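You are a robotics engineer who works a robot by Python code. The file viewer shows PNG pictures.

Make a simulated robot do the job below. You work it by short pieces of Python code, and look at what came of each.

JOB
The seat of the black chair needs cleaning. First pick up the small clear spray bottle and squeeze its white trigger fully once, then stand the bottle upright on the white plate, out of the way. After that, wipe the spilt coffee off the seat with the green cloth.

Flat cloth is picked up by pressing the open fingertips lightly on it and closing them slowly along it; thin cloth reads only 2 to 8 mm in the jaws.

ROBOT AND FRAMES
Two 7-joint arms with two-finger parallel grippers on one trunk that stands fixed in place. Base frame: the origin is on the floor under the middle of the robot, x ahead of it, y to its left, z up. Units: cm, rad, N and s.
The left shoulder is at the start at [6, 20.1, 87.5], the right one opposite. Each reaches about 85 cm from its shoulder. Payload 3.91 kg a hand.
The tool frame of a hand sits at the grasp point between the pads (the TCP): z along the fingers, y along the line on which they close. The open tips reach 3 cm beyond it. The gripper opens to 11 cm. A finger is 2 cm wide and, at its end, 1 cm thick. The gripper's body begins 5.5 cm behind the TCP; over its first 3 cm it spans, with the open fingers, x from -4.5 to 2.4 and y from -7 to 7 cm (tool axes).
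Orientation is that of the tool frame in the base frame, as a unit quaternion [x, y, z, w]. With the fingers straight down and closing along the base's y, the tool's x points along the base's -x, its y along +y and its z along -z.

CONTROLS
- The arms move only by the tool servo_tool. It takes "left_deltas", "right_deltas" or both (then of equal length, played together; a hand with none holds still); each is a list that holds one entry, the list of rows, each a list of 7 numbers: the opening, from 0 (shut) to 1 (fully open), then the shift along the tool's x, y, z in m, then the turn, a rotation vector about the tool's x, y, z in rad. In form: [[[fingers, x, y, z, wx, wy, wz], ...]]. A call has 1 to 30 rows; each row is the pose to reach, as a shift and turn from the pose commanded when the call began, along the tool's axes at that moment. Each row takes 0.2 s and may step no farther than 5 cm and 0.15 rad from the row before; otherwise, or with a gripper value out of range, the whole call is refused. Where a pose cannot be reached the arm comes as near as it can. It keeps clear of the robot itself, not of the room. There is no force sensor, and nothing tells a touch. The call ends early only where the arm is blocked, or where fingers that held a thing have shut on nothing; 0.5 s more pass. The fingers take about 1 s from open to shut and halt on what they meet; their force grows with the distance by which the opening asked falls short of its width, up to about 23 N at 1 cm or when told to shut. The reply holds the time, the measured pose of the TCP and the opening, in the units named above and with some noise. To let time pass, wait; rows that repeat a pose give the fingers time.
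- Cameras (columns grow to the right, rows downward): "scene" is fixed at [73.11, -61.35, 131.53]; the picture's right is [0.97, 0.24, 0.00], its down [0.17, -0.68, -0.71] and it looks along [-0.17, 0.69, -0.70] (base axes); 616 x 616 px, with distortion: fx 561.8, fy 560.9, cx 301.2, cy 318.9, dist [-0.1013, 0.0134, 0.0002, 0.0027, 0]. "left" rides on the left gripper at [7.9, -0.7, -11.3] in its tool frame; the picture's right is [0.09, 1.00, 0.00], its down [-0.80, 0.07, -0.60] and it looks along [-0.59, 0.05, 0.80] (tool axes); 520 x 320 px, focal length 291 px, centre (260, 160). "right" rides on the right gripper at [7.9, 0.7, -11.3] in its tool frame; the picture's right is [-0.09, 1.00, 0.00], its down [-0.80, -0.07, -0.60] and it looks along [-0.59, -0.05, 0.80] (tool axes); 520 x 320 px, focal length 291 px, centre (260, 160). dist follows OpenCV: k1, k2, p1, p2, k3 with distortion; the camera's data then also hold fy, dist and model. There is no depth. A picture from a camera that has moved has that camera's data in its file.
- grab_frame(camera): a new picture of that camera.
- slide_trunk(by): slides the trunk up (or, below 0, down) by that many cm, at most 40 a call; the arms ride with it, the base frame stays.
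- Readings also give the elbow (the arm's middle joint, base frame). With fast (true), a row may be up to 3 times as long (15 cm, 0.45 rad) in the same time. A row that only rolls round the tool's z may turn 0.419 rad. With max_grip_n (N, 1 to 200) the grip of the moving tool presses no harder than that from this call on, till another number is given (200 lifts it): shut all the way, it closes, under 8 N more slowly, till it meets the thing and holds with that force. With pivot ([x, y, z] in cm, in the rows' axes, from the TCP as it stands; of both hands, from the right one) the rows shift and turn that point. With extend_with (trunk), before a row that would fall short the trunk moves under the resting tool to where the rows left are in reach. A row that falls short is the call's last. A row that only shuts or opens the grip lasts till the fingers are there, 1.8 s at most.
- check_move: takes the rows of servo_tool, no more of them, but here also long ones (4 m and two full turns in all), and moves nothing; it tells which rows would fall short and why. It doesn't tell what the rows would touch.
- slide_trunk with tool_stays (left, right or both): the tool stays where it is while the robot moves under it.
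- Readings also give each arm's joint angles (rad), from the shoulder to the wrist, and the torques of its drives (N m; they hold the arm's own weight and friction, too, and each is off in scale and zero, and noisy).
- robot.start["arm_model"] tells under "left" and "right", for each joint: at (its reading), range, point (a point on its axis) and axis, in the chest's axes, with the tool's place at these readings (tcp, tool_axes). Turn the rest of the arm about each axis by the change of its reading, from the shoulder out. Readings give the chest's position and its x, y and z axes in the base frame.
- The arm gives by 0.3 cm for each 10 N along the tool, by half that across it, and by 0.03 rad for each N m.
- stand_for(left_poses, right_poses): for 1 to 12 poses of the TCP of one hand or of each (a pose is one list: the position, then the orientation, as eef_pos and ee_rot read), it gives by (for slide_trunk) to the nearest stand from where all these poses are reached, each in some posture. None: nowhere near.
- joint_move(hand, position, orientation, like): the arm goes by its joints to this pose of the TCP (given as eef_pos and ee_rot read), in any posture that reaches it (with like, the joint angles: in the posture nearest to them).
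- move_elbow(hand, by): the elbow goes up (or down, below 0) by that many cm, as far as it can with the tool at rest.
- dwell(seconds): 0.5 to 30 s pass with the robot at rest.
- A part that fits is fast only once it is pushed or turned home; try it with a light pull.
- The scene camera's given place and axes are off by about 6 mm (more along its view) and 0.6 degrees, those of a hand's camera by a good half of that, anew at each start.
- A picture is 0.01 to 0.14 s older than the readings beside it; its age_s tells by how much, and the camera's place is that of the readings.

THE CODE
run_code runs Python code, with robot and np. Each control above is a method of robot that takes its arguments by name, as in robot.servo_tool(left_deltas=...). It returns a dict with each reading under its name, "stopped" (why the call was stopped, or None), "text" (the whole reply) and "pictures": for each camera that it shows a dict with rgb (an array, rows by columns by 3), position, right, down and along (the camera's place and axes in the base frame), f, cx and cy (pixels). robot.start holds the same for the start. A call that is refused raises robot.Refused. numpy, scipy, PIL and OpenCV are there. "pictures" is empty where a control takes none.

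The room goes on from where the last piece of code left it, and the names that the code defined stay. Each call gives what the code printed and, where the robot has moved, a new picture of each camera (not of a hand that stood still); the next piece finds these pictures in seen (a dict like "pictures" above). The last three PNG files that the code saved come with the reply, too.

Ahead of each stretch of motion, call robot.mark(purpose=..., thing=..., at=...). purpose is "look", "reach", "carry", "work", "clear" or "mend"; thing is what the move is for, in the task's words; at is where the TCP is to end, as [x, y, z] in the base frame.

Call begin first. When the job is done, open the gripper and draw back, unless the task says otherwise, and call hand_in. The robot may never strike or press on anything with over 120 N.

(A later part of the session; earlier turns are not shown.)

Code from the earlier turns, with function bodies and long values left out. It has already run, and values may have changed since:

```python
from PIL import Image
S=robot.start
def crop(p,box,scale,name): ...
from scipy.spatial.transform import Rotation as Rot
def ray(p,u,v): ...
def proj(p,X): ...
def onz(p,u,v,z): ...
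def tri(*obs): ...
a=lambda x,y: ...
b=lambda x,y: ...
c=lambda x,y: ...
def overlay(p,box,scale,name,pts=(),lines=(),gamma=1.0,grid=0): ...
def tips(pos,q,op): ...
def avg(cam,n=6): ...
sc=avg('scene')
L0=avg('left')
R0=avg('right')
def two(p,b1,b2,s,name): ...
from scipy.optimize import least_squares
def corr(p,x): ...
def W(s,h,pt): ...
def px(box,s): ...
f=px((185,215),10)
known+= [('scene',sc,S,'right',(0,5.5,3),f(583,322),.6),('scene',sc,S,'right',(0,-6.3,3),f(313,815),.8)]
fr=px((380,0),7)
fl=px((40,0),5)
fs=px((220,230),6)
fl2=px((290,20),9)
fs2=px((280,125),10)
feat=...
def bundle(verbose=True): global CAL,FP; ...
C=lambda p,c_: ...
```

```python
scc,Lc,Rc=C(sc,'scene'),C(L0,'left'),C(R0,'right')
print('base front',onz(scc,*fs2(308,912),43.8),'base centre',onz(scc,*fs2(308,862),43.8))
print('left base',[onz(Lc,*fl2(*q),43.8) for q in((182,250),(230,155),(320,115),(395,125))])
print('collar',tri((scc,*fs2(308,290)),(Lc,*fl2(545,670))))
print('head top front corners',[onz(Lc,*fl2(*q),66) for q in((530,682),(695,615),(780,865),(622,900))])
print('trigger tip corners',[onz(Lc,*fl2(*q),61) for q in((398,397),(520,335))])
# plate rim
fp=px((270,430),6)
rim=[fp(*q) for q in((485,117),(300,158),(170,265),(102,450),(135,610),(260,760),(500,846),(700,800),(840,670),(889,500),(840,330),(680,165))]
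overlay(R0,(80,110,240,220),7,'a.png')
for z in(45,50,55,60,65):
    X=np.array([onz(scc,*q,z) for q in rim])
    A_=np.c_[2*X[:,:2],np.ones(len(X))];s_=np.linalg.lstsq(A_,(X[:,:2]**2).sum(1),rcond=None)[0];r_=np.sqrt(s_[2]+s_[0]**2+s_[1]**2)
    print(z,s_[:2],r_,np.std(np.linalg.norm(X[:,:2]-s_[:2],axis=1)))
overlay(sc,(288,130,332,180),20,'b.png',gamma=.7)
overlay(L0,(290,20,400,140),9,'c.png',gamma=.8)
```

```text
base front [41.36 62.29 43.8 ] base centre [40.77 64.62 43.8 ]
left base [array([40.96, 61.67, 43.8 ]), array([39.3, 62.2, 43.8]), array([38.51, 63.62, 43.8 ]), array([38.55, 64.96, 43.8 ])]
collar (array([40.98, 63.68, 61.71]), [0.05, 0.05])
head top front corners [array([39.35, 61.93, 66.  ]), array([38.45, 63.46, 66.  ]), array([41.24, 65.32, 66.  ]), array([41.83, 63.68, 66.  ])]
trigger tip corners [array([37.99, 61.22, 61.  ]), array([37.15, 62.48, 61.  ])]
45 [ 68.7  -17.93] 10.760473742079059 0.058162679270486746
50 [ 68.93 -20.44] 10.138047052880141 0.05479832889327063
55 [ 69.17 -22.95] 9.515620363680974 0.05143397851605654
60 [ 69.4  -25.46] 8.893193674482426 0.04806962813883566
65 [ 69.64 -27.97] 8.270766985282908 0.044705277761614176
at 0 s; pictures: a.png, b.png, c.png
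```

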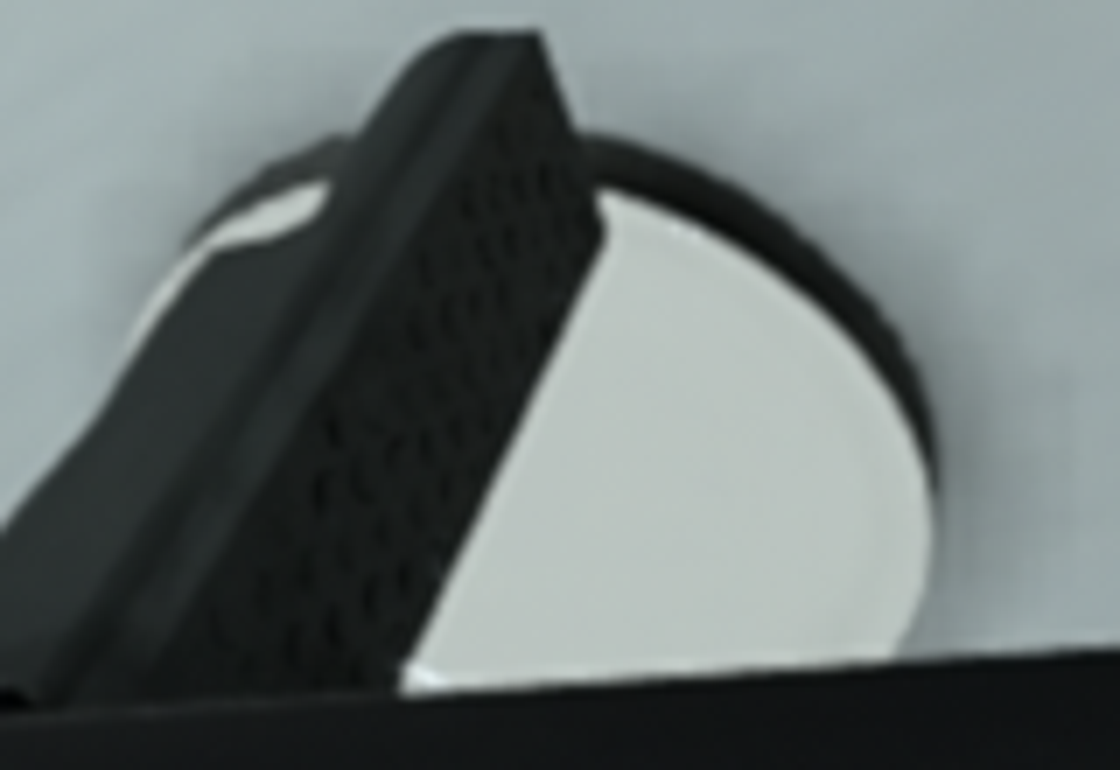

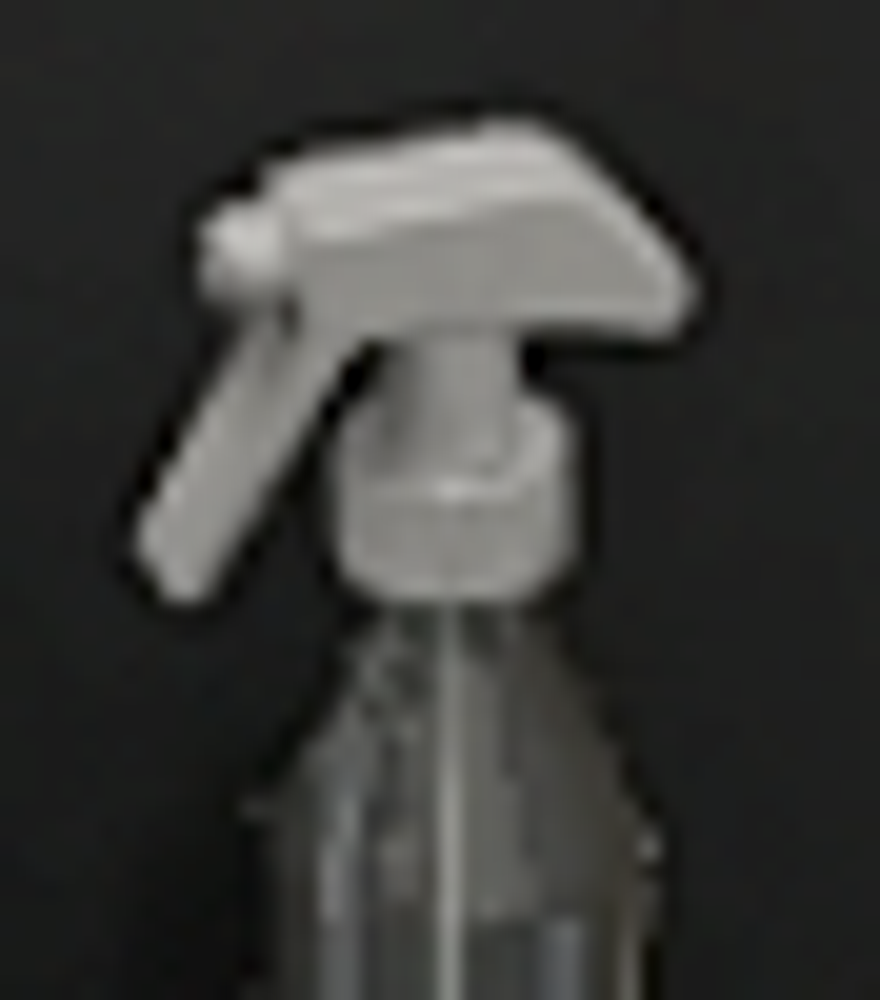

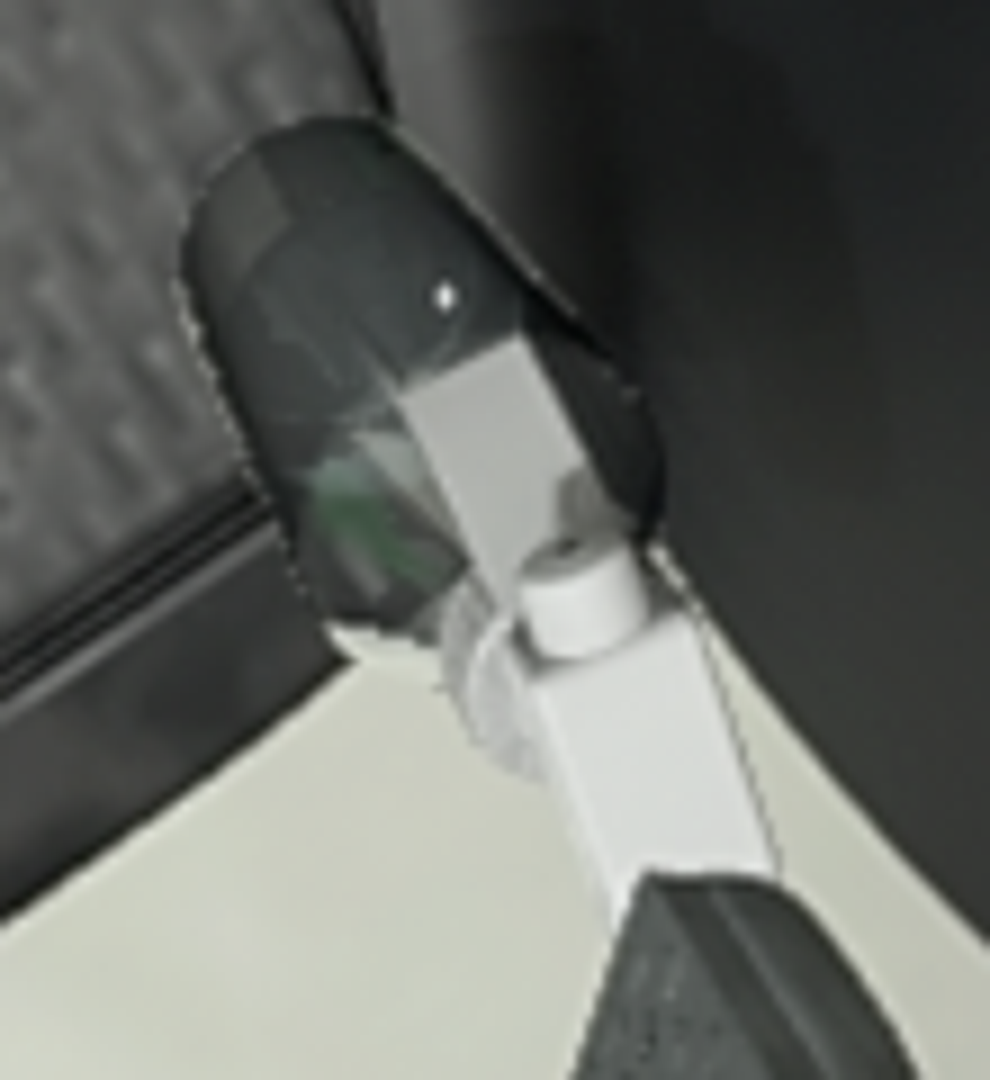

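```python
fq=px((80,110),7)
rimR=[fq(*q) for q in((130,335),(200,250),(260,205),(325,181),(605,190),(720,240),(830,325),(905,425),(932,530),(900,640))]
def rp(x):
    return np.r_[[np.linalg.norm(onz(scc,*q,x[2])[:2]-x[:2])-x[3] for q in rim],[np.linalg.norm(onz(Rc,*q,x[2])[:2]-x[:2])-x[3] for q in rimR]]
o=least_squares(rp,[69,-20,50,10]);print('plate',o.x,o.fun)
plate=o.x
B=np.array([40.95,64.1,43.8]);ang=np.radians(-147)
n=np.array([np.cos(ang),np.sin(ang),0]);m=np.cross([0,0,1],n)
print(n,m)
def onplane(p,u,v,P,N):
    o,d=ray(p,u,v);return o+d*((P-o)@N)/(d@N)
fb=px((288,130),20)
for nm,q,off in(('nozzle',(215,262),0),('trig tip near front',(172,605),.75),('trig tip near back',(205,595),.75),('trig tip far front',(135,545),-.75),('trig top near back',(355,340),.75),('trig top near front',(305,335),.75),('head front top near',(305,245),.9),('head top back near',(560,195),.9),('tail near',(680,335),.9),('head bottom near',(450,333),.9),('stem L',(385,400),0),('stem R',(520,400),0),('collar L',(335,470),0),('collar R',(578,470),0)):
    X=onplane(scc,*fb(*q),B+m*off,m)-B;print(nm,round(X@n,2),round(X[2],2))
v=(scc['position']-B)*[1,1,0];v/=np.linalg.norm(v)
for nm,q,off in(('collar top front',fb(455,490),1.5),('collar bottom front',fb(455,605),1.5),('shoulder',fb(655,860),0),('shoulder L',fb(265,860),0),('base R',fs2(400,850),0),('base L',fs2(218,850),0)):
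    X=onplane(scc,*q,B+v*off,v)-B;print(nm,round(X@np.cross([0,0,1],v),2),round(X[2],2))
# chair
print('seat corners',[onz(scc,*q,43.5) for q in(fs(75,600),fs(1158,275),(327,203),(255,217),(320,208))])
print('back groove L cam',[onz(Lc,*fl2(*q),43.8) for q in((345,0),(385,100))])
e=(FP['groove_r']-FP['groove_l']);print(np.degrees(np.arctan2(e[1],e[0])))
overlay(L0,(260,0,520,240),4,'a.png',gamma=.45)
overlay(sc,(0,0,616,616),2,'b.png',gamma=.6)
```

```text
plate [ 68.98 -20.7   50.55  10.06] [ 0.04 -0.01 -0.03  0.03  0.03  0.02  0.08  0.02 -0.02 -0.   -0.13  0.11
  0.01 -0.15 -0.02 -0.01  0.05  0.01 -0.06  0.01  0.04 -0.02]
[-0.84 -0.54  0.  ] [ 0.54 -0.84  0.  ]
nozzle 3.18 21.3
trig tip near front 4.06 17.09
trig tip near back 3.62 17.15
trig tip far front 4.07 17.16
trig top near back 1.61 20.32
trig top near front 2.26 20.51
head front top near 2.3 21.81
head top back near -1.02 21.91
tail near -2.63 19.72
head bottom near 0.42 20.28
stem L 0.97 19.01
stem R -0.82 18.69
collar L 1.64 18.15
collar R -1.6 17.57
collar top front -0.04 18.39
collar bottom front -0.04 16.77
shoulder 2.55 12.22
shoulder L -2.52 12.26
base R 2.47 0.75
base L -2.51 0.78
seat corners [array([35.26, 16.68, 43.5 ]), array([71.21, 44.41, 43.5 ]), array([44.27, 69.88, 43.5 ]), array([26.74, 58.57, 43.5 ]), array([42.95, 66.98, 43.5 ])]
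back groove L cam [array([36.67, 63.64, 43.8 ]), array([38.16, 64.69, 43.8 ])]
37.18843224222069
at 0 s; pictures: a.png, b.png
```

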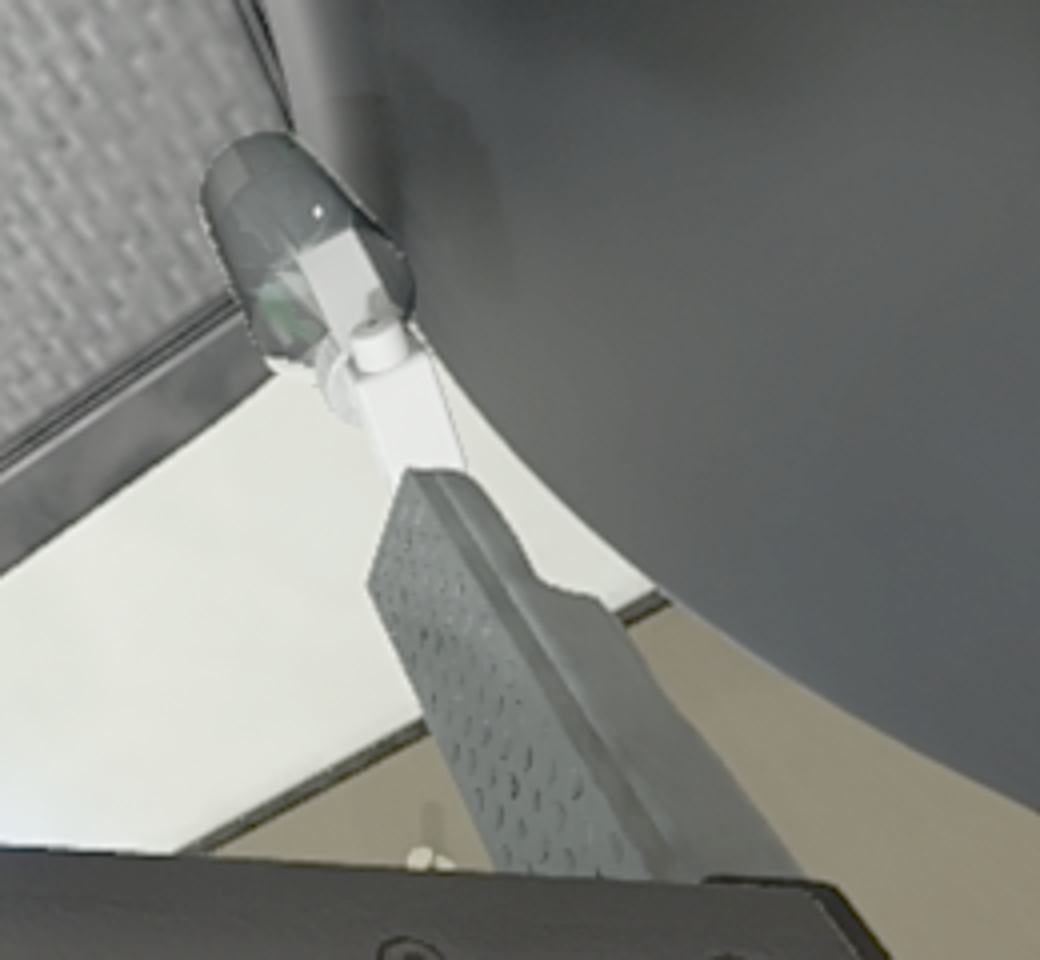

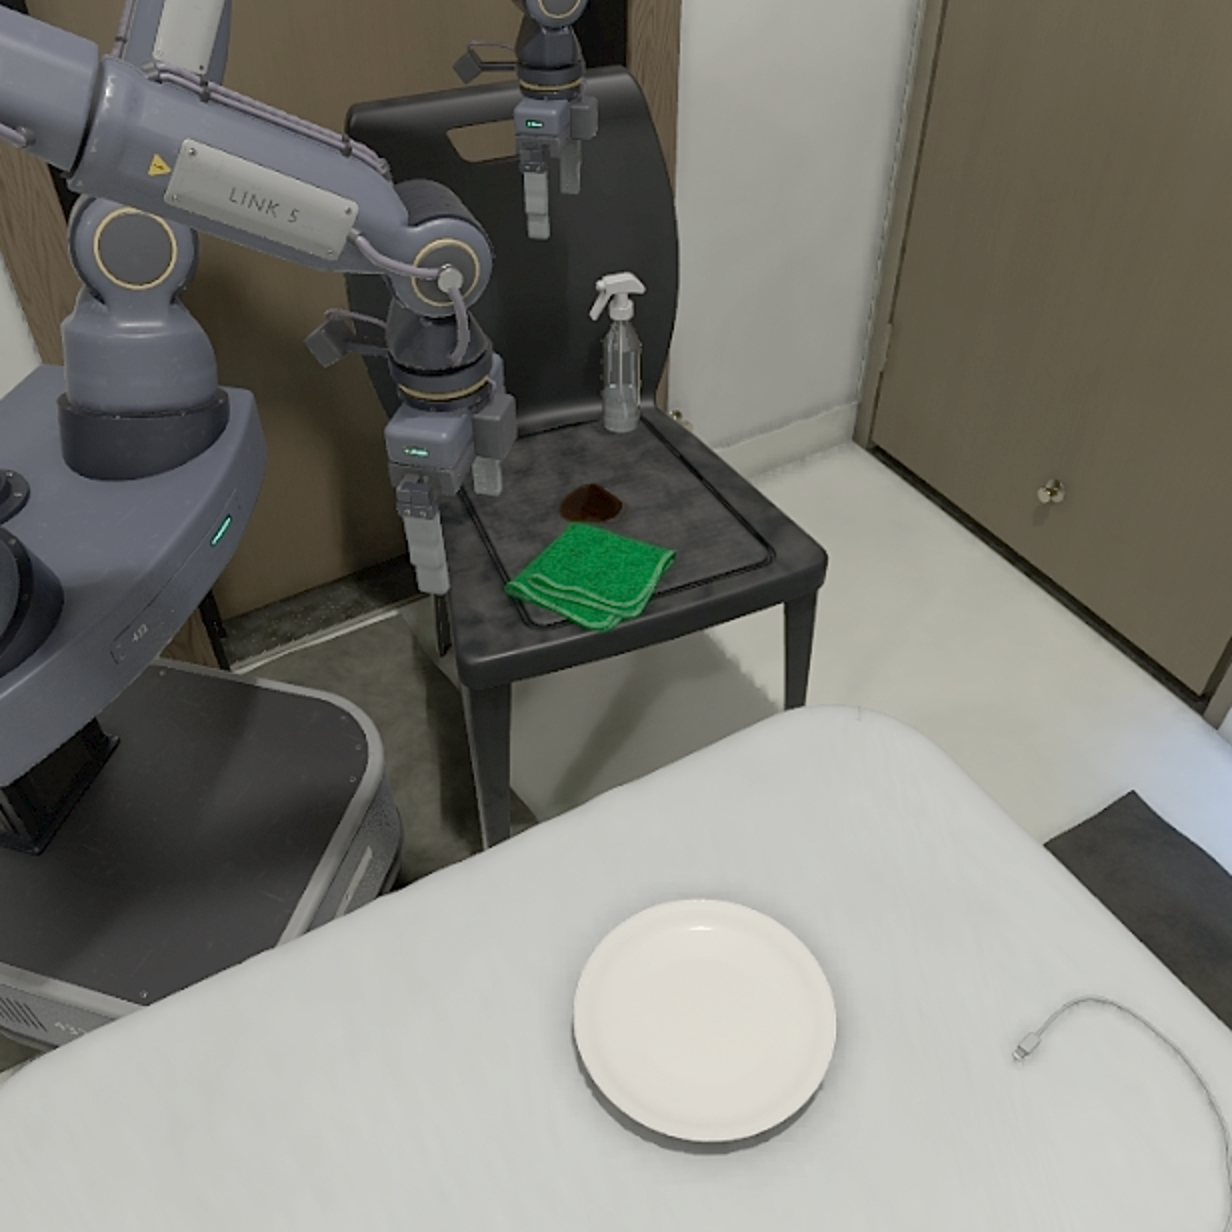

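```python
cu=np.array([np.cos(np.radians(37.2)),np.sin(np.radians(37.2)),0]);cw=np.array([cu[1],-cu[0],0])
f4=px((260,0),4);f2=px((0,0),2)
eL=[f4(*q) for q in((415,322),(470,395),(540,478),(620,556),(700,622),(800,690),(920,755),(1035,812))]
eS=np.array([f2(*q) for q in((655,405),(656,390),(664,365),(672,330),(677,290),(679,250),(675,205),(665,160),(650,115),(635,78),(625,66))])
t=np.linspace(0,len(eS)-1,400);eSd=np.c_[np.interp(t,range(len(eS)),eS[:,0]),np.interp(t,range(len(eS)),eS[:,1])]
for q in eL:
    rr=[tri((Lc,*q),(scc,*s_)) for s_ in eSd]
    ds=np.array([r[1][0] for r in rr]);i=ds.argmin();X=rr[i][0]
    ok=np.array([r[0] for r in rr])[ds<ds.min()+.1]
    print(X,'u,w',round((X-B)@cu,1),round((X-B)@cw,1),ds.min(),'w range',((ok-B)@cw).min().round(1),((ok-B)@cw).max().round(1))
for q in((255,10),(287,105),(335,100),(360,150)):
    X=onz(Lc,*f4(*q),44.5);print(q,round((X-B)@cu,1),round((X-B)@cw,1))
def boxl(lo,hi):
    c_=[np.array([(lo,hi)[i][0],(lo,hi)[j][1],(lo,hi)[k][2]],float) for i in(0,1) for j in(0,1) for k in(0,1)]
    return [[c_[i],c_[j]] for i in range(8) for j in range(i) if bin(i^j).count('1')==1]
HB=[((-2.3,-5.6,-11),(2.3,5.6,-5.5)),((-4.5,-2.2,-11.5),(-2,2.2,-6.5)),((-3.5,-3.5,-17),(3.5,3.5,-11)),((6.8,-2.2,-14.5),(10.6,2.2,-10.3))]
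ls=[[W(S,h,p) for p in l] for h in('left','right') for b_ in HB for l in boxl(*b_)]
overlay(scc,(130,0,330,310),4,'a.png',lines=ls,gamma=.6)
print([onz(scc,*f2(*q),70) for q in((250,392),(240,470),(150,600),(0,720))])
```

```text
[44.44 70.68 46.85] u,w 6.8 -3.1 0.01 w range -3.2 -3.1
[45.39 71.71 51.47] u,w 8.1 -3.4 0.02 w range -3.4 -3.3
[46.   72.62 56.7 ] u,w 9.2 -3.7 0.02 w range -3.8 -3.7
[46.14 73.44 61.43] u,w 9.8 -4.3 0.0 w range -4.3 -4.3
[46.05 74.17 65.04] u,w 10.2 -4.9 0.01 w range -5.0 -4.9
[45.51 74.73 68.76] u,w 10.1 -5.7 0.0 w range -5.7 -5.7
[44.78 75.38 72.03] u,w 9.9 -6.7 0.01 w range -6.7 -6.6
[44.01 75.75 74.63] u,w 9.5 -7.4 0.0 w range -7.5 -7.4
(255, 10) -6.4 -2.6
(287, 105) -2.8 -2.2
(335, 100) -2.0 -3.9
(360, 150) 0.2 -4.0
[array([11.95, 23.72, 70.  ]), array([17.52, 11.29, 70.  ]), array([18.76, -6.78, 70.  ]), array([ 14.35, -21.49,  70.  ])]
at 0 s; pictures: a.png
```

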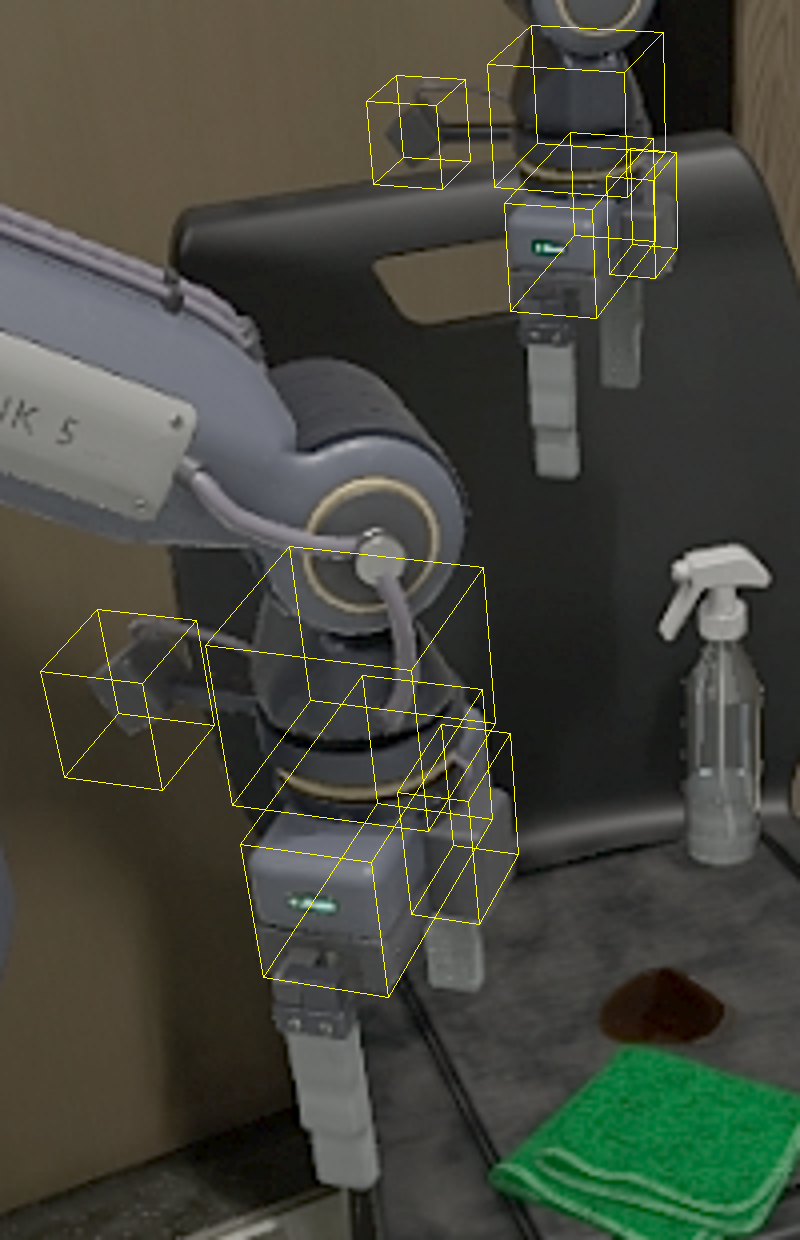

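```python
from scipy.spatial.transform import Slerp
def ori(head,pitch,roll=0):
    # heading and pitch (deg below horizontal) of the fingers; camera on the under side
    h,p=np.radians(head),np.radians(pitch)
    z=np.array([np.cos(h)*np.cos(p),np.sin(h)*np.cos(p),-np.sin(p)]);y=np.array([-np.sin(h),np.cos(h),0])
    return Rot.from_matrix(np.stack([np.cross(y,z),y,z],1))*Rot.from_rotvec([0,0,np.radians(roll)])
CMD={h:[np.array(S[h+'_eef_pos']),Rot.from_quat(S[h+'_ee_rot']),11.] for h in('left','right')}
def rel(base,poses):
    p0,R0_,_=base
    return [[float(np.clip(o/11,0,1)),*map(float,R0_.inv().apply(np.array(p)-p0)/100),*map(float,(R0_.inv()*R).as_rotvec())] for p,R,o in poses]
def path(start,wps,vs=3.5,ws=.12,blend=True,N=None):
    # smooth path through waypoints (pos,Rot,opening), eased at both ends
    K=[start]+[(np.array(p,float),R,o) for p,R,o in wps]
    d=[max(np.linalg.norm(b_[0]-a_[0])/vs,(a_[1].inv()*b_[1]).magnitude()/ws,1e-3) for a_,b_ in zip(K,K[1:])]
    T=np.r_[0,np.cumsum(d)];sl=Slerp(T,Rot.concatenate([k[1] for k in K]))
    Pm=np.array([np.r_[k[0],k[2]] for k in K])
    def at(t):
        hw=min(1.2,t,T[-1]-t) if blend else 0
        ts=np.clip(t+np.linspace(-hw,hw,9),0,T[-1])
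        v=np.array([np.interp(ts,T,Pm[:,i]).mean() for i in range(4)])
        return v[:3],sl(ts).mean(),v[3]
    N=N or int(np.ceil(T[-1]+2))
    w=np.minimum(1,np.minimum(np.arange(1,N+1),np.arange(N,0,-1))/3)
    return [at(min(t,T[-1])) for t in np.cumsum(w)/w.sum()*T[-1]]
def go(left=None,right=None,**kw):
    global LAST
    Ps={h:p for h,p in(('left',left),('right',right)) if p}
    N=max(map(len,Ps.values()));Ps={h:p+[p[-1]]*(N-len(p)) for h,p in Ps.items()}
    for i in range(0,N,30):
        r=robot.servo_tool(**{h+'_deltas':[rel(CMD[h],p[i:i+30])] for h,p in Ps.items()},**kw);LAST=r
        for h,p in Ps.items():
            CMD[h]=list(p[i:i+30][-1])
            print(h,r[h+'_eef_pos'],'err',np.array(r[h+'_eef_pos'])-CMD[h][0],np.degrees((Rot.from_quat(r[h+'_ee_rot'])*CMD[h][1].inv()).as_rotvec()),'open',r[h+'_opening'],'\n  q',r[h+'_joint angles'],'tq',r[h+'_joint torques'],'elbow',r[h+'_elbow'])
        if r['stopped']: print('STOPPED',r['text']);break
    print('t',r['time'],'chest',r['chest position'])
    return r
def chk(left=None,right=None):
    Ps={h:p for h,p in(('left',left),('right',right)) if p}
    N=max(map(len,Ps.values()));Ps={h:p+[p[-1]]*(N-len(p)) for h,p in Ps.items()}
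    r=robot.check_move(**{h+'_deltas':[rel(CMD[h],p)] for h,p in Ps.items()});print(r['text']);return r
# bottle frame: x nozzle, z up, origin base centre
def bpose(head,tilt): return Rot.from_euler('ZY',[head,tilt],degrees=True)
def plan(phi0=102,hL=8.5,pL=20,nu=125,dist=24,tilt=25,zg=59,off=12,pR=28):
    Rb0=bpose(-147,0);RL=ori(phi0,pL);gL=B+[0,0,hL]-RL.apply([0,0,1.6])
    Lb=(Rb0.inv().apply(gL-B),Rb0.inv()*RL)
    RRb=ori(-90+off,pR);Rbb=(np.array([.8,0,17.6])-RRb.apply([0,0,1.5]),RRb)
    Rb=bpose(nu,tilt);g=FP['spill']-dist*np.array([np.cos(np.radians(nu)),np.sin(np.radians(nu)),0]);g[2]=zg
    Bb=g-Rb.apply([0,0,hL])
    return (gL,RL),(Bb+Rb.apply(Lb[0]),Rb*Lb[1]),(Bb+Rb.apply(Rbb[0]),Rb*Rbb[1]),(Bb,Rb)
G,SL,SR,SB=plan()
print(G[0],SL[0],SL[1].apply([0,0,1]),SR[0],SR[1].apply([0,0,1]))
pre=(G[0]-G[1].apply([0,0,10]),G[1],7.2)
Rh=tuple(CMD['right'])
r=chk([pre,(*G,7),(G[0]+[2,-4,6],G[1],5),(*SL,5),(*SL,5),(*SL,5)],[Rh,Rh,Rh,(SR[0]-SR[1].apply([0,0,9]),SR[1],8),(*SR,8),(*SR,4)])
print(r.keys())
```

```text
[41.26 62.63 52.85] [53.79 26.13 59.27] [ 0.98  0.13 -0.17] [51.64 29.38 67.66] [ 0.73  0.47 -0.5 ]
right hand would fall short: row 4, 5, 6 (row 4: the arm would meet the robot's body; short by 0.9 cm and 0.052 rad; another posture of the arm reaches the last pose; with extend_with the robot looks for a place from which the rows are in reach)
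dict_keys(['stopped', 'text', 'right hand would fall short', 'pictures'])
at 0 s; pictures: scene
```

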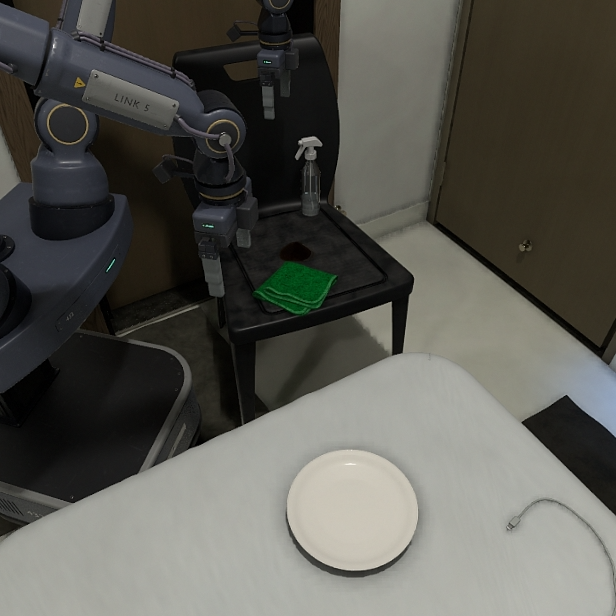

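```python
AM=S['arm_model']
CH=np.array(S['chest position']);CA=np.array(S['chest axes']).T
def fk(h,q,dz=0):
    M=AM[h];R=np.eye(3);t=np.zeros(3);pts=[];ax=[]
    for i in range(7):
        p=R@M['point'][i]+t;a_=R@M['axis'][i];a_/=np.linalg.norm(a_);pts.append(p);ax.append(a_)
        Ri=Rot.from_rotvec(a_*(q[i]-M['at'][i])).as_matrix();R=Ri@R;t=Ri@(t-p)+p
    o=CH+[0,0,dz]
    return CA@(R@M['tcp']+t)+o,Rot.from_matrix(CA@R@np.array(M['tool_axes']).T),np.array(pts)@CA.T+o,np.array(ax)@CA.T
def track(h,q,poses,dz=0):
    q=np.array(q,float);out=[];rg=np.array(AM[h]['range'])
    for p,R,*_ in poses:
        for it in range(6):
            x,Rq,pts,ax=fk(h,q,dz);e=np.r_[(p-x)/30,(R*Rq.inv()).as_rotvec()]
            J=np.r_[np.cross(ax,x-pts).T/30,ax.T]
            q=np.clip(q+J.T@np.linalg.solve(J@J.T+1e-3*np.eye(6),e),rg[:,0],rg[:,1])
        out.append((q.copy(),np.linalg.norm(e)))
    return out
def caps(h,q,op,dz=0):
    x,R,pts,ax=fk(h,q,dz);T=lambda v:x+R.apply(v)
    return [('upper',pts[1],pts[3],5.5),('fore',pts[3],pts[5],4.8),('wr',pts[5]-2*ax[5],pts[5]+2*ax[5],4),('fl',T([0,0,-18]),T([0,0,-12]),3.8),('body',T([0,-4,-8]),T([0,4,-8]),3.3),('blk',T([-2.8,0,-10]),T([-2.8,0,-8]),2.3),('cam',T([4,0,-12.5]),T([8.7,0,-12.3]),2.2)]+[('fing',T([0,s*(op/2+.7),-5]),T([0,s*(op/2+.5),2.3]),1.1) for s in(-1,1)]
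tt=np.linspace(0,1,15)[:,None]
def clear(A,B_):
    return min((round(float(np.linalg.norm((a1+(a2-a1)*tt)[:,None]-(b1+(b2-b1)*tt)[None],axis=2).min()-ra-rb),1),na,nb) for na,a1,a2,ra in A for nb,b1,b2,rb in B_)
qL0,qR0=S['left_joint angles'],S['right_joint angles']
qG=track('left',qL0,path(tuple(CMD['left']),[pre,(*G,7)]))[-1];print('grasp',qG,fk('left',qG[0])[2][[3,5]])
def ev(**k):
    G,SL,SR,SB=plan(**k)
    ql=track('left',qG[0],path((*G,5),[(*SL,5)]))[-1];qr=track('right',qR0,path(Rh,[(*SR,8)]))[-1]
    print(k,'\n L',ql[0],round(ql[1],3),fk('left',ql[0])[2][[3,5]].ravel(),'\n R',qr[0],round(qr[1],3),fk('right',qr[0])[2][[3,5]].ravel(),clear(caps('left',ql[0],5),caps('right',qr[0],8)))
for nu in(110,125,140,155):
    for tilt in(0,20): ev(nu=nu,tilt=tilt,dist=26,zg=62)
```

```text
grasp (array([ 0.09,  1.82, -1.32,  1.21, -0.45,  0.52,  2.31]), np.float64(2.0475361332159817e-12)) [[38.68 19.92 78.84]
 [45.26 43.78 59.84]]
{'nu': 110, 'tilt': 0, 'dist': 26, 'zg': 62} 
 L [-0.88  2.06 -1.16  2.19  0.29 -1.32  1.27] 0.001 [25.08 -6.91 80.51 29.71 21.93 69.55] 
 R [-1.49  1.54 -0.96  1.7  -0.2  -0.46  1.11] 0.0 [ 8.66 11.14 99.97 33.73 12.02 81.43] (-1.0, 'fore', 'wr')
{'nu': 110, 'tilt': 20, 'dist': 26, 'zg': 62} 
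 L [-0.75  2.06 -1.11  2.14  0.43 -1.55  1.47] 0.003 [27.91 -4.39 79.59 28.99 23.93 66.56] 
 R [-1.61  1.66 -1.03  1.54 -0.6  -0.13  1.39] 0.0 [ 4.62 12.46 96.21 31.39 18.45 81.36] (-4.2, 'upper', 'fore')
{'nu': 125, 'tilt': 0, 'dist': 26, 'zg': 62} 
 L [-0.89  2.05 -1.27  2.    0.27 -0.86  1.37] 0.0 [25.01 -7.06 80.94 36.34 19.68 69.54] 
 R [-0.99  1.32 -0.53  1.45 -0.43 -0.47  0.59] 0.0 [ 24.06   2.57 104.85  42.79  11.15  81.43] (1.4, 'blk', 'body')
{'nu': 125, 'tilt': 20, 'dist': 26, 'zg': 62} 
 L [-0.8   2.06 -1.2   1.97  0.49 -1.08  1.51] 0.002 [26.79 -5.47 79.99 35.13 21.42 66.55] 
 R [-1.35  1.58 -0.94  1.4  -0.48 -0.34  0.91] 0.0 [13.51 10.88 98.56 38.87 16.75 81.36] (1.2, 'upper', 'fore')
{'nu': 140, 'tilt': 0, 'dist': 26, 'zg': 62} 
 L [-0.8   2.06 -1.45  1.76  0.16 -0.44  1.6 ] 0.055 [26.9  -5.36 79.95 43.71 19.12 70.4 ] 
 R [-0.3   1.46  0.56  1.03 -0.81  0.06 -0.19] 0.0 [ 38.14 -12.21  94.44  51.77  12.65  81.43] (0.4, 'blk', 'body')
{'nu': 140, 'tilt': 20, 'dist': 26, 'zg': 62} 
 L [-0.74  2.06 -1.33  1.76  0.59 -0.66  1.47] 0.008 [28.02 -4.28 79.55 41.76 20.57 66.64] 
 R [-0.86  1.42 -0.35  1.1  -0.77 -0.23  0.38] 0.0 [ 27.7    1.93 101.11  46.53  17.05  81.36] (1.3, 'blk', 'body')
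{'nu': 155, 'tilt': 0, 'dist': 26, 'zg': 62} 
 L [-0.62  2.06 -1.6   1.49 -0.56 -0.1   2.38] 0.024 [30.29 -1.65 78.59 50.39 20.62 70.03] 
 R [-0.58  1.88  1.05  0.03 -0.34  0.86 -1.23] 0.218 [32.93 -0.04 84.01 57.1  19.37 80.5 ] (-5.3, 'upper', 'upper')
{'nu': 155, 'tilt': 20, 'dist': 26, 'zg': 62} 
 L [-0.59  2.06 -1.75  1.56  0.11 -0.18  2.28] 0.416 [30.75 -1.02 78.37 50.39 22.93 74.66] 
 R [-0.41  1.71  0.86  0.57 -0.8   0.36 -0.9 ] 0.0 [36.67 -5.94 87.71 53.85 19.32 81.36] (-5.6, 'fl', 'body')
at 0 s; pictures: none, as the robot has not moved
```

```python
def track(h,q,poses,dz=0):
    q=np.array(q,float);out=[];rg=np.array(AM[h]['range'])
    for p,R,*_ in poses:
        for it in range(6):
            x,Rq,pts,ax=fk(h,q,dz);e=np.r_[(p-x)/30,(R*Rq.inv()).as_rotvec()]
            J=np.r_[np.cross(ax,x-pts).T/30,ax.T]
            Ji=J.T@np.linalg.inv(J@J.T+1e-3*np.eye(6));g=np.zeros(7);g[2]=-q[2]*.1*(it<3)
            q=np.clip(q+Ji@e+(np.eye(7)-Ji@J)@g,rg[:,0],rg[:,1])
        out.append((q.copy(),np.linalg.norm(e)))
    return out
qG=track('left',qL0,path(tuple(CMD['left']),[pre,(*G,7)]))[-1];print('grasp',qG,fk('left',qG[0])[2][[3,5]])
for nu in(110,125,135):
    for tilt in(0,20):
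        k=dict(nu=nu,tilt=tilt,dist=26,zg=62);ev(**k)
        G,SL,SR,SB=plan(**k)
        r=chk([pre,(*G,7),(G[0]+[2,-4,6],G[1],5),(*SL,5),(*SL,5),(*SL,5)],[Rh,Rh,Rh,(SR[0]-SR[1].apply([0,0,6]),SR[1],8),(*SR,8),(*SR,4)])
```

```text
grasp (array([ 0.61,  1.34, -0.11,  1.21, -1.89,  1.24,  2.69]), np.float64(5.211017066349664e-11)) [[32.9  40.59 88.31]
 [45.26 43.78 59.85]]
{'nu': 110, 'tilt': 0, 'dist': 26, 'zg': 62} 
 L [-0.07  1.18 -0.37  2.24 -2.86  1.48  3.  ] 0.446 [ 37.26  22.57 100.24  28.58  21.64  70.28] 
 R [-1.48  1.53 -0.95  1.7  -0.18 -0.46  1.07] 0.0 [  9.03  10.91 100.45  33.73  12.02  81.43] (-0.5, 'upper', 'fore')
every row is in reach
{'nu': 110, 'tilt': 20, 'dist': 26, 'zg': 62} 
 L [ 0.16  1.17 -0.25  2.28 -2.86  1.62  3.  ] 0.8 [36.78 29.29 98.14 25.97 23.3  69.49] 
 R [-1.64  1.71 -1.1   1.54 -0.86 -0.17  1.72] 0.0 [ 3.63 12.82 94.44 31.39 18.45 81.37] (-3.0, 'upper', 'fore')
every row is in reach
{'nu': 125, 'tilt': 0, 'dist': 26, 'zg': 62} 
 L [ 0.06  1.15 -0.14  2.   -2.86  1.3   2.92] 0.1 [36.78 26.63 99.96 36.28 19.66 69.56] 
 R [-0.97  1.31 -0.5   1.45 -0.42 -0.46  0.55] 0.0 [ 24.48   2.11 105.01  42.79  11.15  81.43] (1.7, 'blk', 'body')
every row is in reach
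{'nu': 125, 'tilt': 20, 'dist': 26, 'zg': 62} 
 L [ 0.25  1.19 -0.03  2.02 -2.86  1.47  3.  ] 0.414 [36.52 31.55 96.57 34.2  21.22 67.23] 
 R [-1.35  1.58 -0.94  1.4  -0.49 -0.34  0.91] 0.0 [13.46 10.92 98.49 38.87 16.75 81.36] (0.1, 'fore', 'fore')
every row is in reach
{'nu': 135, 'tilt': 0, 'dist': 26, 'zg': 62} 
 L [ 0.14  1.16 -0.02  1.84 -2.77  1.24  2.78] 0.0 [36.66 28.7  98.94 40.99 19.18 69.55] 
 R [-0.55  1.32  0.06  1.19 -0.83 -0.21  0.32] 0.0 [ 33.99  -7.07 101.27  48.82  11.89  81.43] (1.4, 'blk', 'body')
every row is in reach
{'nu': 135, 'tilt': 20, 'dist': 26, 'zg': 62} 
 L [ 0.27  1.22  0.05  1.85 -2.86  1.41  3.  ] 0.191 [36.59 32.11 95.56 39.28 20.63 66.68] 
 R [-1.06  1.46 -0.63  1.22 -0.61 -0.32  0.56] 0.0 [ 22.39   6.06 101.18  43.99  16.73  81.36] (0.6, 'fore', 'wr')
every row is in reach
at 0 s; pictures: scene
```

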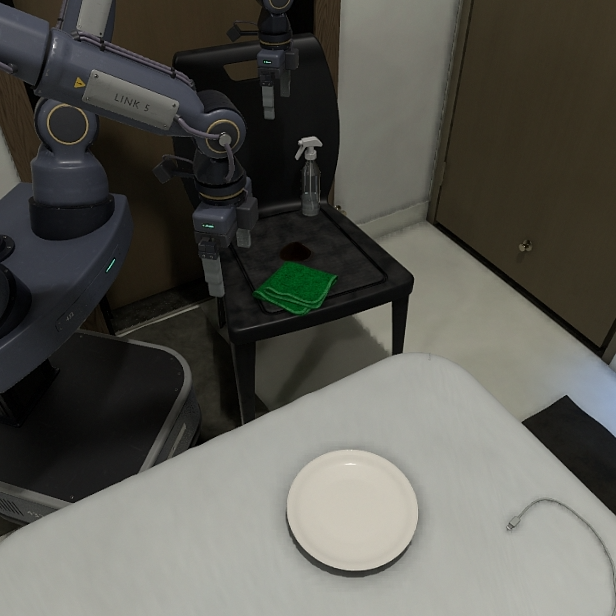

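```python
def ik(h,p,R,seed,q3=0,dz=0):
    rg=np.array(AM[h]['range'])
    def r(q):
        x,Rq,_,_=fk(h,q,dz);return np.r_[(p-x)/30,(R*Rq.inv()).as_rotvec(),.01*(q[2]-q3)]
    o=least_squares(r,np.clip(seed,rg[:,0]+.06,rg[:,1]-.06),bounds=(rg[:,0]+.05,rg[:,1]-.05),max_nfev=40);return o.x,round(float(np.linalg.norm(o.fun[:6])),3)
def plan2(g,nu,tilt,side,phi0=105,hL=8,pL=20,off=10,pR=28,lean=0):
    Rb0=bpose(-147,0);RL=ori(phi0,pL);gL=B+[0,0,hL]-RL.apply([0,0,1.6])
    Lb=(Rb0.inv().apply(gL-B),Rb0.inv()*RL)
    RRb=ori(-90+off,pR) if side=='same' else ori(90-off,pR,180)
    Rbb=(np.array([.8,0,17.6])-RRb.apply([0,0,1.5]),RRb)
    Rb=Rot.from_euler('ZYX',[nu,tilt,lean],degrees=True);Bb=np.array(g)-Rb.apply([0,0,hL])
    return (gL,RL),(Bb+Rb.apply(Lb[0]),Rb*Lb[1]),(Bb+Rb.apply(Rbb[0]),Rb*Rbb[1]),(Bb,Rb)
def ev2(*a,dz=0,**k):
    G,SL,SR,SB=plan2(*a,**k)
    ql=ik('left',*SL,[.5,1.2,0,2,0,-1.3,0],dz=dz)
    qr=min([ik('right',*SR,s_,dz=dz) for s_ in([-.6,1.2,0,1.2,-1,1.3,0],[-.6,1.2,0,1.2,0,-.4,0])],key=lambda t:t[1])
    print(a,k,'\n L',*ql,fk('left',ql[0],dz)[2][[3,5]].ravel(),'\n R',*qr,fk('right',qr[0],dz)[2][[3,5]].ravel(),clear(caps('left',ql[0],5,dz),caps('right',qr[0],8,dz)))
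ev2((43,18,60),70,20,'opp');ev2((43,16,60),80,20,'opp',lean=-15);ev2((42,20,60),60,20,'opp');ev2((44,16,62),90,20,'opp',lean=-20)
ev2((56,24,62),125,10,'same',phi0=98,hL=7.5,pR=30);ev2((56,18,62),118,15,'same',phi0=98,hL=7.5,pR=30);ev2((58,20,62),122,20,'same',phi0=98,hL=7.5,pR=30,off=15)
```

```text
((43, 18, 60), 70, 20, 'opp') {} 
 L [ 0.75  1.14 -0.    2.06 -1.39 -1.12  0.01] 0.0 [28.53 44.53 93.81 27.38 32.85 64.9 ] 
 R [-0.46  1.8   0.49  0.15  0.07  1.96  1.48] 0.072 [35.47 -3.75 85.33 60.52 14.09 80.08] (4.3, 'blk', 'fing')
((43, 16, 60), 80, 20, 'opp') {'lean': -15} 
 L [ 0.72  1.4  -0.    2.07 -1.16 -1.55 -0.36] 0.0 [31.04 42.71 85.3  23.46 26.32 59.86] 
 R [-0.58  1.72  0.21  0.26  0.07  1.96  1.27] 0.011 [33.91 -1.17 89.26 56.86 19.22 83.68] (5.1, 'body', 'fing')
((42, 20, 60), 60, 20, 'opp') {} 
 L [ 0.8   1.09 -0.    1.94 -1.71 -1.09  0.23] 0.0 [26.86 45.69 94.87 29.2  37.33 64.9 ] 
 R [-0.5   1.83 -0.    0.08  0.63  1.9   1.56] 0.006 [34.76 -2.61 84.74 60.59 14.11 79.65] (5.2, 'body', 'fing')
((44, 16, 62), 90, 20, 'opp') {'lean': -20} 
 L [ 0.59  1.48 -0.    2.11 -0.93 -1.83 -0.46] 0.0 [33.95 38.82 84.05 22.85 22.15 60.13] 
 R [-0.65  1.64  0.14  0.36  0.01  1.96  1.11] 0.029 [32.83 -0.19 92.43 54.46 21.56 86.73] (4.9, 'body', 'fing')
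((56, 24, 62), 125, 10, 'same') {'phi0': 98, 'hL': 7.5, 'pR': 30} 
 L [ 0.27  1.17  0.    2.01 -0.06 -1.4  -0.19] 0.0 [36.05 32.35 97.09 34.87 21.35 67.92] 
 R [-0.75  1.21 -0.01  1.46  0.55 -0.39 -0.88] 0.0 [ 29.26  -4.11 106.09  39.94  14.22  83.22] (2.2, 'fore', 'body')
((56, 18, 62), 118, 15, 'same') {'phi0': 98, 'hL': 7.5, 'pR': 30} 
 L [ 0.19  1.23  0.    2.   -0.12 -1.44 -0.13] 0.0 [37.36 29.53 96.01 34.48 18.37 67.03] 
 R [-0.73  1.16 -0.    1.59 -2.44  0.55  2.12] 0.0 [ 29.1   -5.47 107.39  38.01  11.87  83.03] (1.6, 'fore', 'body')
((58, 20, 62), 122, 20, 'same') {'phi0': 98, 'hL': 7.5, 'pR': 30, 'off': 15} 
 L [ 0.21  1.25  0.    1.93 -0.11 -1.44 -0.04] 0.0 [37.36 30.11 95.3  36.3  19.21 66.1 ] 
 R [-0.71  1.2  -0.    1.47 -2.46  0.41  1.94] 0.0 [ 29.87  -5.13 106.18  40.63  13.07  83.24] (1.8, 'fore', 'body')
at 0 s; pictures: none, as the robot has not moved
```

```python
def plan2(g,nu,tilt,side='same',phi0=100,hL=7.2,pL=22,off=14,pR=32,lean=0):
    Rb0=bpose(-147,0);RL=ori(phi0,pL);gL=B+[0,0,hL]-RL.apply([0,0,1.6])
    Lb=(Rb0.inv().apply(gL-B),Rb0.inv()*RL)
    RRb=ori(-90+off,pR)
    Rbb=(np.array([.8,0,17.4])-RRb.apply([0,0,1.5]),RRb)
    Rb=Rot.from_euler('ZYX',[nu,tilt,lean],degrees=True);Bb=np.array(g)-Rb.apply([0,0,hL])
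    return (gL,RL),(Bb+Rb.apply(Lb[0]),Rb*Lb[1]),(Bb+Rb.apply(Rbb[0]),Rb*Rbb[1]),(Bb,Rb)
for a_ in(((52,18,62),105,0),((52,18,62),105,15),((55,18,62),112,15),((58,22,62),122,15),((60,26,62),130,15),((60,26,62),130,25),((54,10,62),105,15)):
    for dz in(0,-10): ev2(*a_,dz=dz)
D=ori(0,90)
r=chk([((45,15,80),D,11)],[((45,12,80),D,11)])
```

```text
((52, 18, 62), 105, 0) {} 
 L [ 0.25  1.11  0.    2.15 -0.23 -1.28 -0.41] 0.0 [35.35 32.35 99.04 31.71 20.85 70.28] 
 R [-0.74  1.08 -0.    1.73 -2.48  0.6   2.48] 0.0 [ 28.09  -6.72 109.32  35.48   9.72  83.86] (2.8, 'blk', 'body')
((52, 18, 62), 105, 0) {} 
 L [ 0.12  0.76  0.    2.3  -0.12 -1.08 -0.37] 0.0 [29.12 31.2  99.59 31.71 20.85 70.28] 
 R [-0.8   0.86 -0.    1.72 -2.09  0.46  2.1 ] 0.0 [ 23.87 -10.51 104.57  35.48   9.72  83.86] (2.8, 'blk', 'body')
((52, 18, 62), 105, 15) {} 
 L [ 0.35  1.16 -0.    2.11 -0.44 -1.36 -0.17] 0.0 [35.22 34.61 96.45 31.22 22.65 67.92] 
 R [-0.86  1.16 -0.    1.6  -2.05  0.67  1.97] 0.0 [ 26.34  -2.85 108.27  33.98  15.31  84.08] (2.2, 'fore', 'body')
((52, 18, 62), 105, 15) {} 
 L [ 0.22  0.82  0.    2.29 -0.34 -1.21 -0.1 ] 0.0 [30.18 33.12 97.29 31.22 22.65 67.92] 
 R [-0.91  0.95 -0.    1.59 -1.71  0.62  1.6 ] 0.0 [ 23.02  -6.58 103.41  33.98  15.31  84.07] (2.8, 'blk', 'body')
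((55, 18, 62), 112, 15) {} 
 L [ 0.24  1.19  0.    2.04 -0.23 -1.37 -0.13] 0.0 [36.5  31.35 96.89 33.81 20.09 67.92] 
 R [-0.76  1.15 -0.    1.57 -2.23  0.54  1.98] 0.0 [ 28.29  -4.87 107.85  37.44  13.13  84.08] (2.0, 'fore', 'body')
((55, 18, 62), 112, 15) {} 
 L [ 0.12  0.86  0.    2.21 -0.12 -1.21 -0.1 ] 0.0 [31.46 30.49 97.24 33.81 20.08 67.92] 
 R [-0.82  0.95 -0.    1.56 -1.8   0.47  1.54] 0.0 [ 24.75  -8.18 103.    37.44  13.13  84.07] (2.8, 'blk', 'body')
((58, 22, 62), 122, 15) {} 
 L [ 0.22  1.18  0.    1.95 -0.06 -1.33 -0.11] 0.0 [36.51 31.01 97.24 36.77 20.37 67.92] 
 R [-0.72  1.21 -0.    1.41 -2.35  0.34  1.92] 0.0 [ 29.81  -4.74 105.94  41.55  14.16  84.08] (2.3, 'fore', 'body')
((58, 22, 62), 122, 15) {} 
 L [ 0.12  0.87  0.    2.11  0.05 -1.18 -0.12] 0.0 [31.67 30.37 97.03 36.77 20.37 67.92] 
 R [-0.77  1.02 -0.    1.4  -1.68  0.28  1.27] 0.0 [ 26.68  -7.39 101.04  41.55  14.16  84.07] (2.8, 'blk', 'body')
((60, 26, 62), 130, 15) {} 
 L [ 0.24  1.17  0.    1.87  0.06 -1.29 -0.1 ] 0.0 [36.33 31.43 97.33 39.2  21.43 67.92] 
 R [-0.75  1.29 -0.08  1.23  0.59 -0.14 -1.07] 0.0 [ 29.78  -2.71 104.06  44.8   15.95  84.08] (2.6, 'fore', 'body')
((60, 26, 62), 130, 15) {} 
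 L [ 0.14  0.87  0.    2.02  0.17 -1.15 -0.14] 0.0 [31.72 30.85 96.71 39.2  21.44 67.92] 
 R [-0.75  1.11  0.    1.21 -1.11  0.17  0.59] 0.0 [28.14 -5.95 98.78 44.8  15.95 84.07] (2.8, 'blk', 'body')
((60, 26, 62), 130, 25) {} 
 L [ 0.28  1.22  0.    1.85 -0.04 -1.39  0.06] 0.0 [36.54 32.22 95.55 38.64 22.11 66.12] 
 R [-0.77  1.32 -0.    1.21 -2.07  0.3   1.44] 0.0 [ 29.54  -1.58 103.15  42.36  18.86  83.38] (0.3, 'fore', 'fore')
((60, 26, 62), 130, 25) {} 
 L [ 0.18  0.92  0.    2.02  0.06 -1.25  0.05] 0.0 [32.48 31.55 95.2  38.64 22.11 66.12] 
 R [-0.82  1.15  0.    1.2  -1.41  0.3   0.79] 0.0 [27.1  -3.87 98.34 42.36 18.86 83.38] (0.9, 'fore', 'wr')
((54, 10, 62), 105, 15) {} 
 L [ 0.06  1.25  0.    2.04 -0.16 -1.4  -0.14] 0.0 [38.09 25.49 96.77 33.22 14.65 67.92] 
 R [-0.69  1.04 -0.    1.79 -2.32  0.66  2.11] 0.0 [ 28.58  -8.57 109.89  35.98   7.31  84.08] (1.8, 'fore', 'body')
((54, 10, 62), 105, 15) {} 
 L [-0.07  0.93  0.    2.21 -0.05 -1.23 -0.11] 0.0 [33.01 25.36 97.22 33.22 14.65 67.92] 
 R [-0.75  0.81 -0.    1.77 -1.94  0.55  1.72] 0.0 [ 23.96 -12.34 105.11  35.98   7.31  84.08] (2.8, 'blk', 'body')
left hand would fall short: row 1 (row 1: the arm would meet the other arm; short by 2.7 cm and 0.0 rad; another posture of the arm reaches the last pose; with extend_with the robot looks for a place from which the rows are in reach)
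right hand would fall short: row 1 (row 1: the arm would meet the other arm; short by 0.8 cm and 0.0 rad; another posture of the arm reaches the last pose; with extend_with the robot looks for a place from which the rows are in reach)
at 0 s; pictures: scene
```

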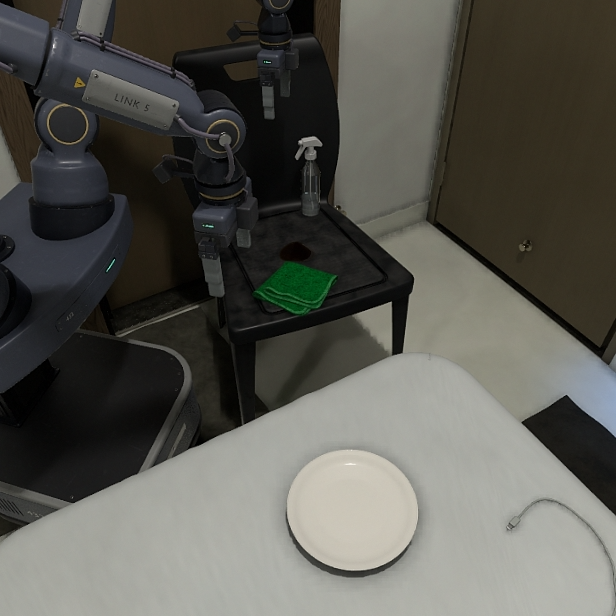

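```python
G,SL,SR,SB=plan2((57,24,62),123,15)
pre=(G[0]-G[1].apply([0,0,10])+[0,0,2],G[1],11)
qpre,e=ik('left',pre[0],pre[1],[.6,1.3,0,1.2,1.2,-1.2,-.4],q3=-.1);print(pre[0],qpre,e)
print(ik('left',*G,qpre,q3=-.1))
botc=[('bottle',B+[0,0,2],B+[0,0,13],2.5),('head',B+[0,0,19],B+[0,0,19]+n,3.8)]
for t in np.linspace(0,1,11):
    q=np.array(qL0)*(1-t)+qpre*t;x,R,pts,_=fk('left',q);cs=caps('left',q,11)
    print(round(t,1),x,R.apply([0,0,1]),clear(cs,botc),'w',round(min(min((c_[1]-B)@cw,(c_[2]-B)@cw)-c_[3] for c_ in cs),1),'z',round(min(min(c_[1][2],c_[2][2])-c_[3] for c_ in cs),1),clear(cs,caps('right',qR0,11))[0])
# plate pose
for hd in(-15,-30):
    Rp=ori(hd,22);gp=np.array([69,-20.7,49+7.2])-Rp.apply([0,0,1.6]);print(ik('left',gp,Rp,[-.5,1.5,0,1,0,-.5,0]))
```

```text
[42.82 53.51 57.35] [ 0.42  1.22 -0.1   1.47  1.36 -1.32 -0.36] 0.0
(array([ 0.64,  1.35, -0.1 ,  1.22,  1.21, -1.2 , -0.44]), 0.0)
0.0 [36.17 52.52 81.54] [-0. -0. -1.] (12.7, 'fing', 'head') w -1.1 z 78.1 28.4
0.1 [42.85 51.55 78.41] [ 0.21 -0.02 -0.98] (9.8, 'fing', 'head') w 0.3 z 74.8 28.4
0.2 [48.71 50.99 75.94] [ 0.4  -0.   -0.92] (9.9, 'fing', 'head') w 1.1 z 72.2 28.3
0.3 [53.4  51.11 73.75] [ 0.54  0.06 -0.84] (11.2, 'fing', 'head') w 2.1 z 69.9 28.1
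0.4 [56.65 51.89 71.51] [ 0.62  0.17 -0.76] (11.5, 'fing', 'head') w 3.3 z 67.5 27.9
0.5 [58.24 53.13 69.  ] [ 0.64  0.32 -0.7 ] (10.4, 'fing', 'head') w 4.7 z 64.9 27.5
0.6 [58.06 54.48 66.2 ] [ 0.59  0.48 -0.65] (8.6, 'fing', 'head') w 6.1 z 62.1 27.1
0.7 [56.13 55.53 63.27] [ 0.46  0.64 -0.61] (6.6, 'fing', 'head') w 7.7 z 59.4 26.5
0.8 [52.66 55.88 60.56] [ 0.28  0.78 -0.56] (4.6, 'fing', 'head') w 6.9 z 57.1 25.9
0.9 [48.04 55.25 58.46] [ 0.07  0.87 -0.49] (3.2, 'fing', 'bottle') w 5.0 z 54.8 25.2
1.0 [42.82 53.51 57.35] [-0.16  0.91 -0.37] (6.7, 'fing', 'head') w 3.8 z 51.7 23.6
(array([-0.53,  1.8 , -0.  ,  0.75,  0.7 , -0.62, -0.78]), 0.0)
(array([-0.43,  1.74, -0.  ,  0.85,  0.12, -0.48, -0.43]), 0.0)
at 0 s; pictures: none, as the robot has not moved
```

```python
pre=(G[0]-G[1].apply([0,0,12])+[0.5,0,3],G[1],11)
qpre,e=ik('left',pre[0],pre[1],[.6,1.3,0,1.2,1.2,-1.2,-.4],q3=-.1)
print(min(clear(caps('left',np.array(qL0)*(1-t)+qpre*t,11),botc) for t in np.linspace(0,1,21)))
robot.mark(purpose='reach',thing='spray bottle',at=[float(v) for v in G[0]])
r=robot.joint_move(hand='left',position=[float(v) for v in pre[0]],orientation=[float(v) for v in pre[1].as_quat()],like=[float(v) for v in qpre])
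print(r['text'],pre[0]);CMD['left']=list(pre)
```

```text
(4.6, 'fing', 'head')
time: 4.2
left_eef_pos: [43.67, 51.64, 59.14]
left_ee_rot: [0.635, -0.533, -0.427, -0.361]
left_opening: 10.99
left_joint angles: [0.358, 1.178, -0.113, 1.51, 1.412, -1.335, -0.367]
left_joint torques: [-7.32, -16.8, 0.61, -0.9, -0.34, -1.13, -0.07]
left_elbow: [35.31, 34.92, 96.01]
right_eef_pos: [44.49, 0.13, 79.0]
right_ee_rot: [0.0, 1.0, -0.001, -0.001]
right_opening: 11.01
right_joint angles: [-0.665, 0.716, -0.175, 1.613, -0.223, 1.011, 0.66]
right_joint torques: [-5.23, -9.0, 0.35, -5.62, 0.1, 0.07, 0.17]
right_elbow: [23.5, -16.03, 116.25]
trunk travel left (down, up): [-31.9, 27.1]
chest position: [0.22, 0.04, 87.53]
chest axes: [[1.0, 0.0, -0.0022], [0.0, 1.0, -0.001], [0.0022, 0.001, 1.0]] [43.64 51.68 59.09]
at 4 s; pictures: scene, left
```

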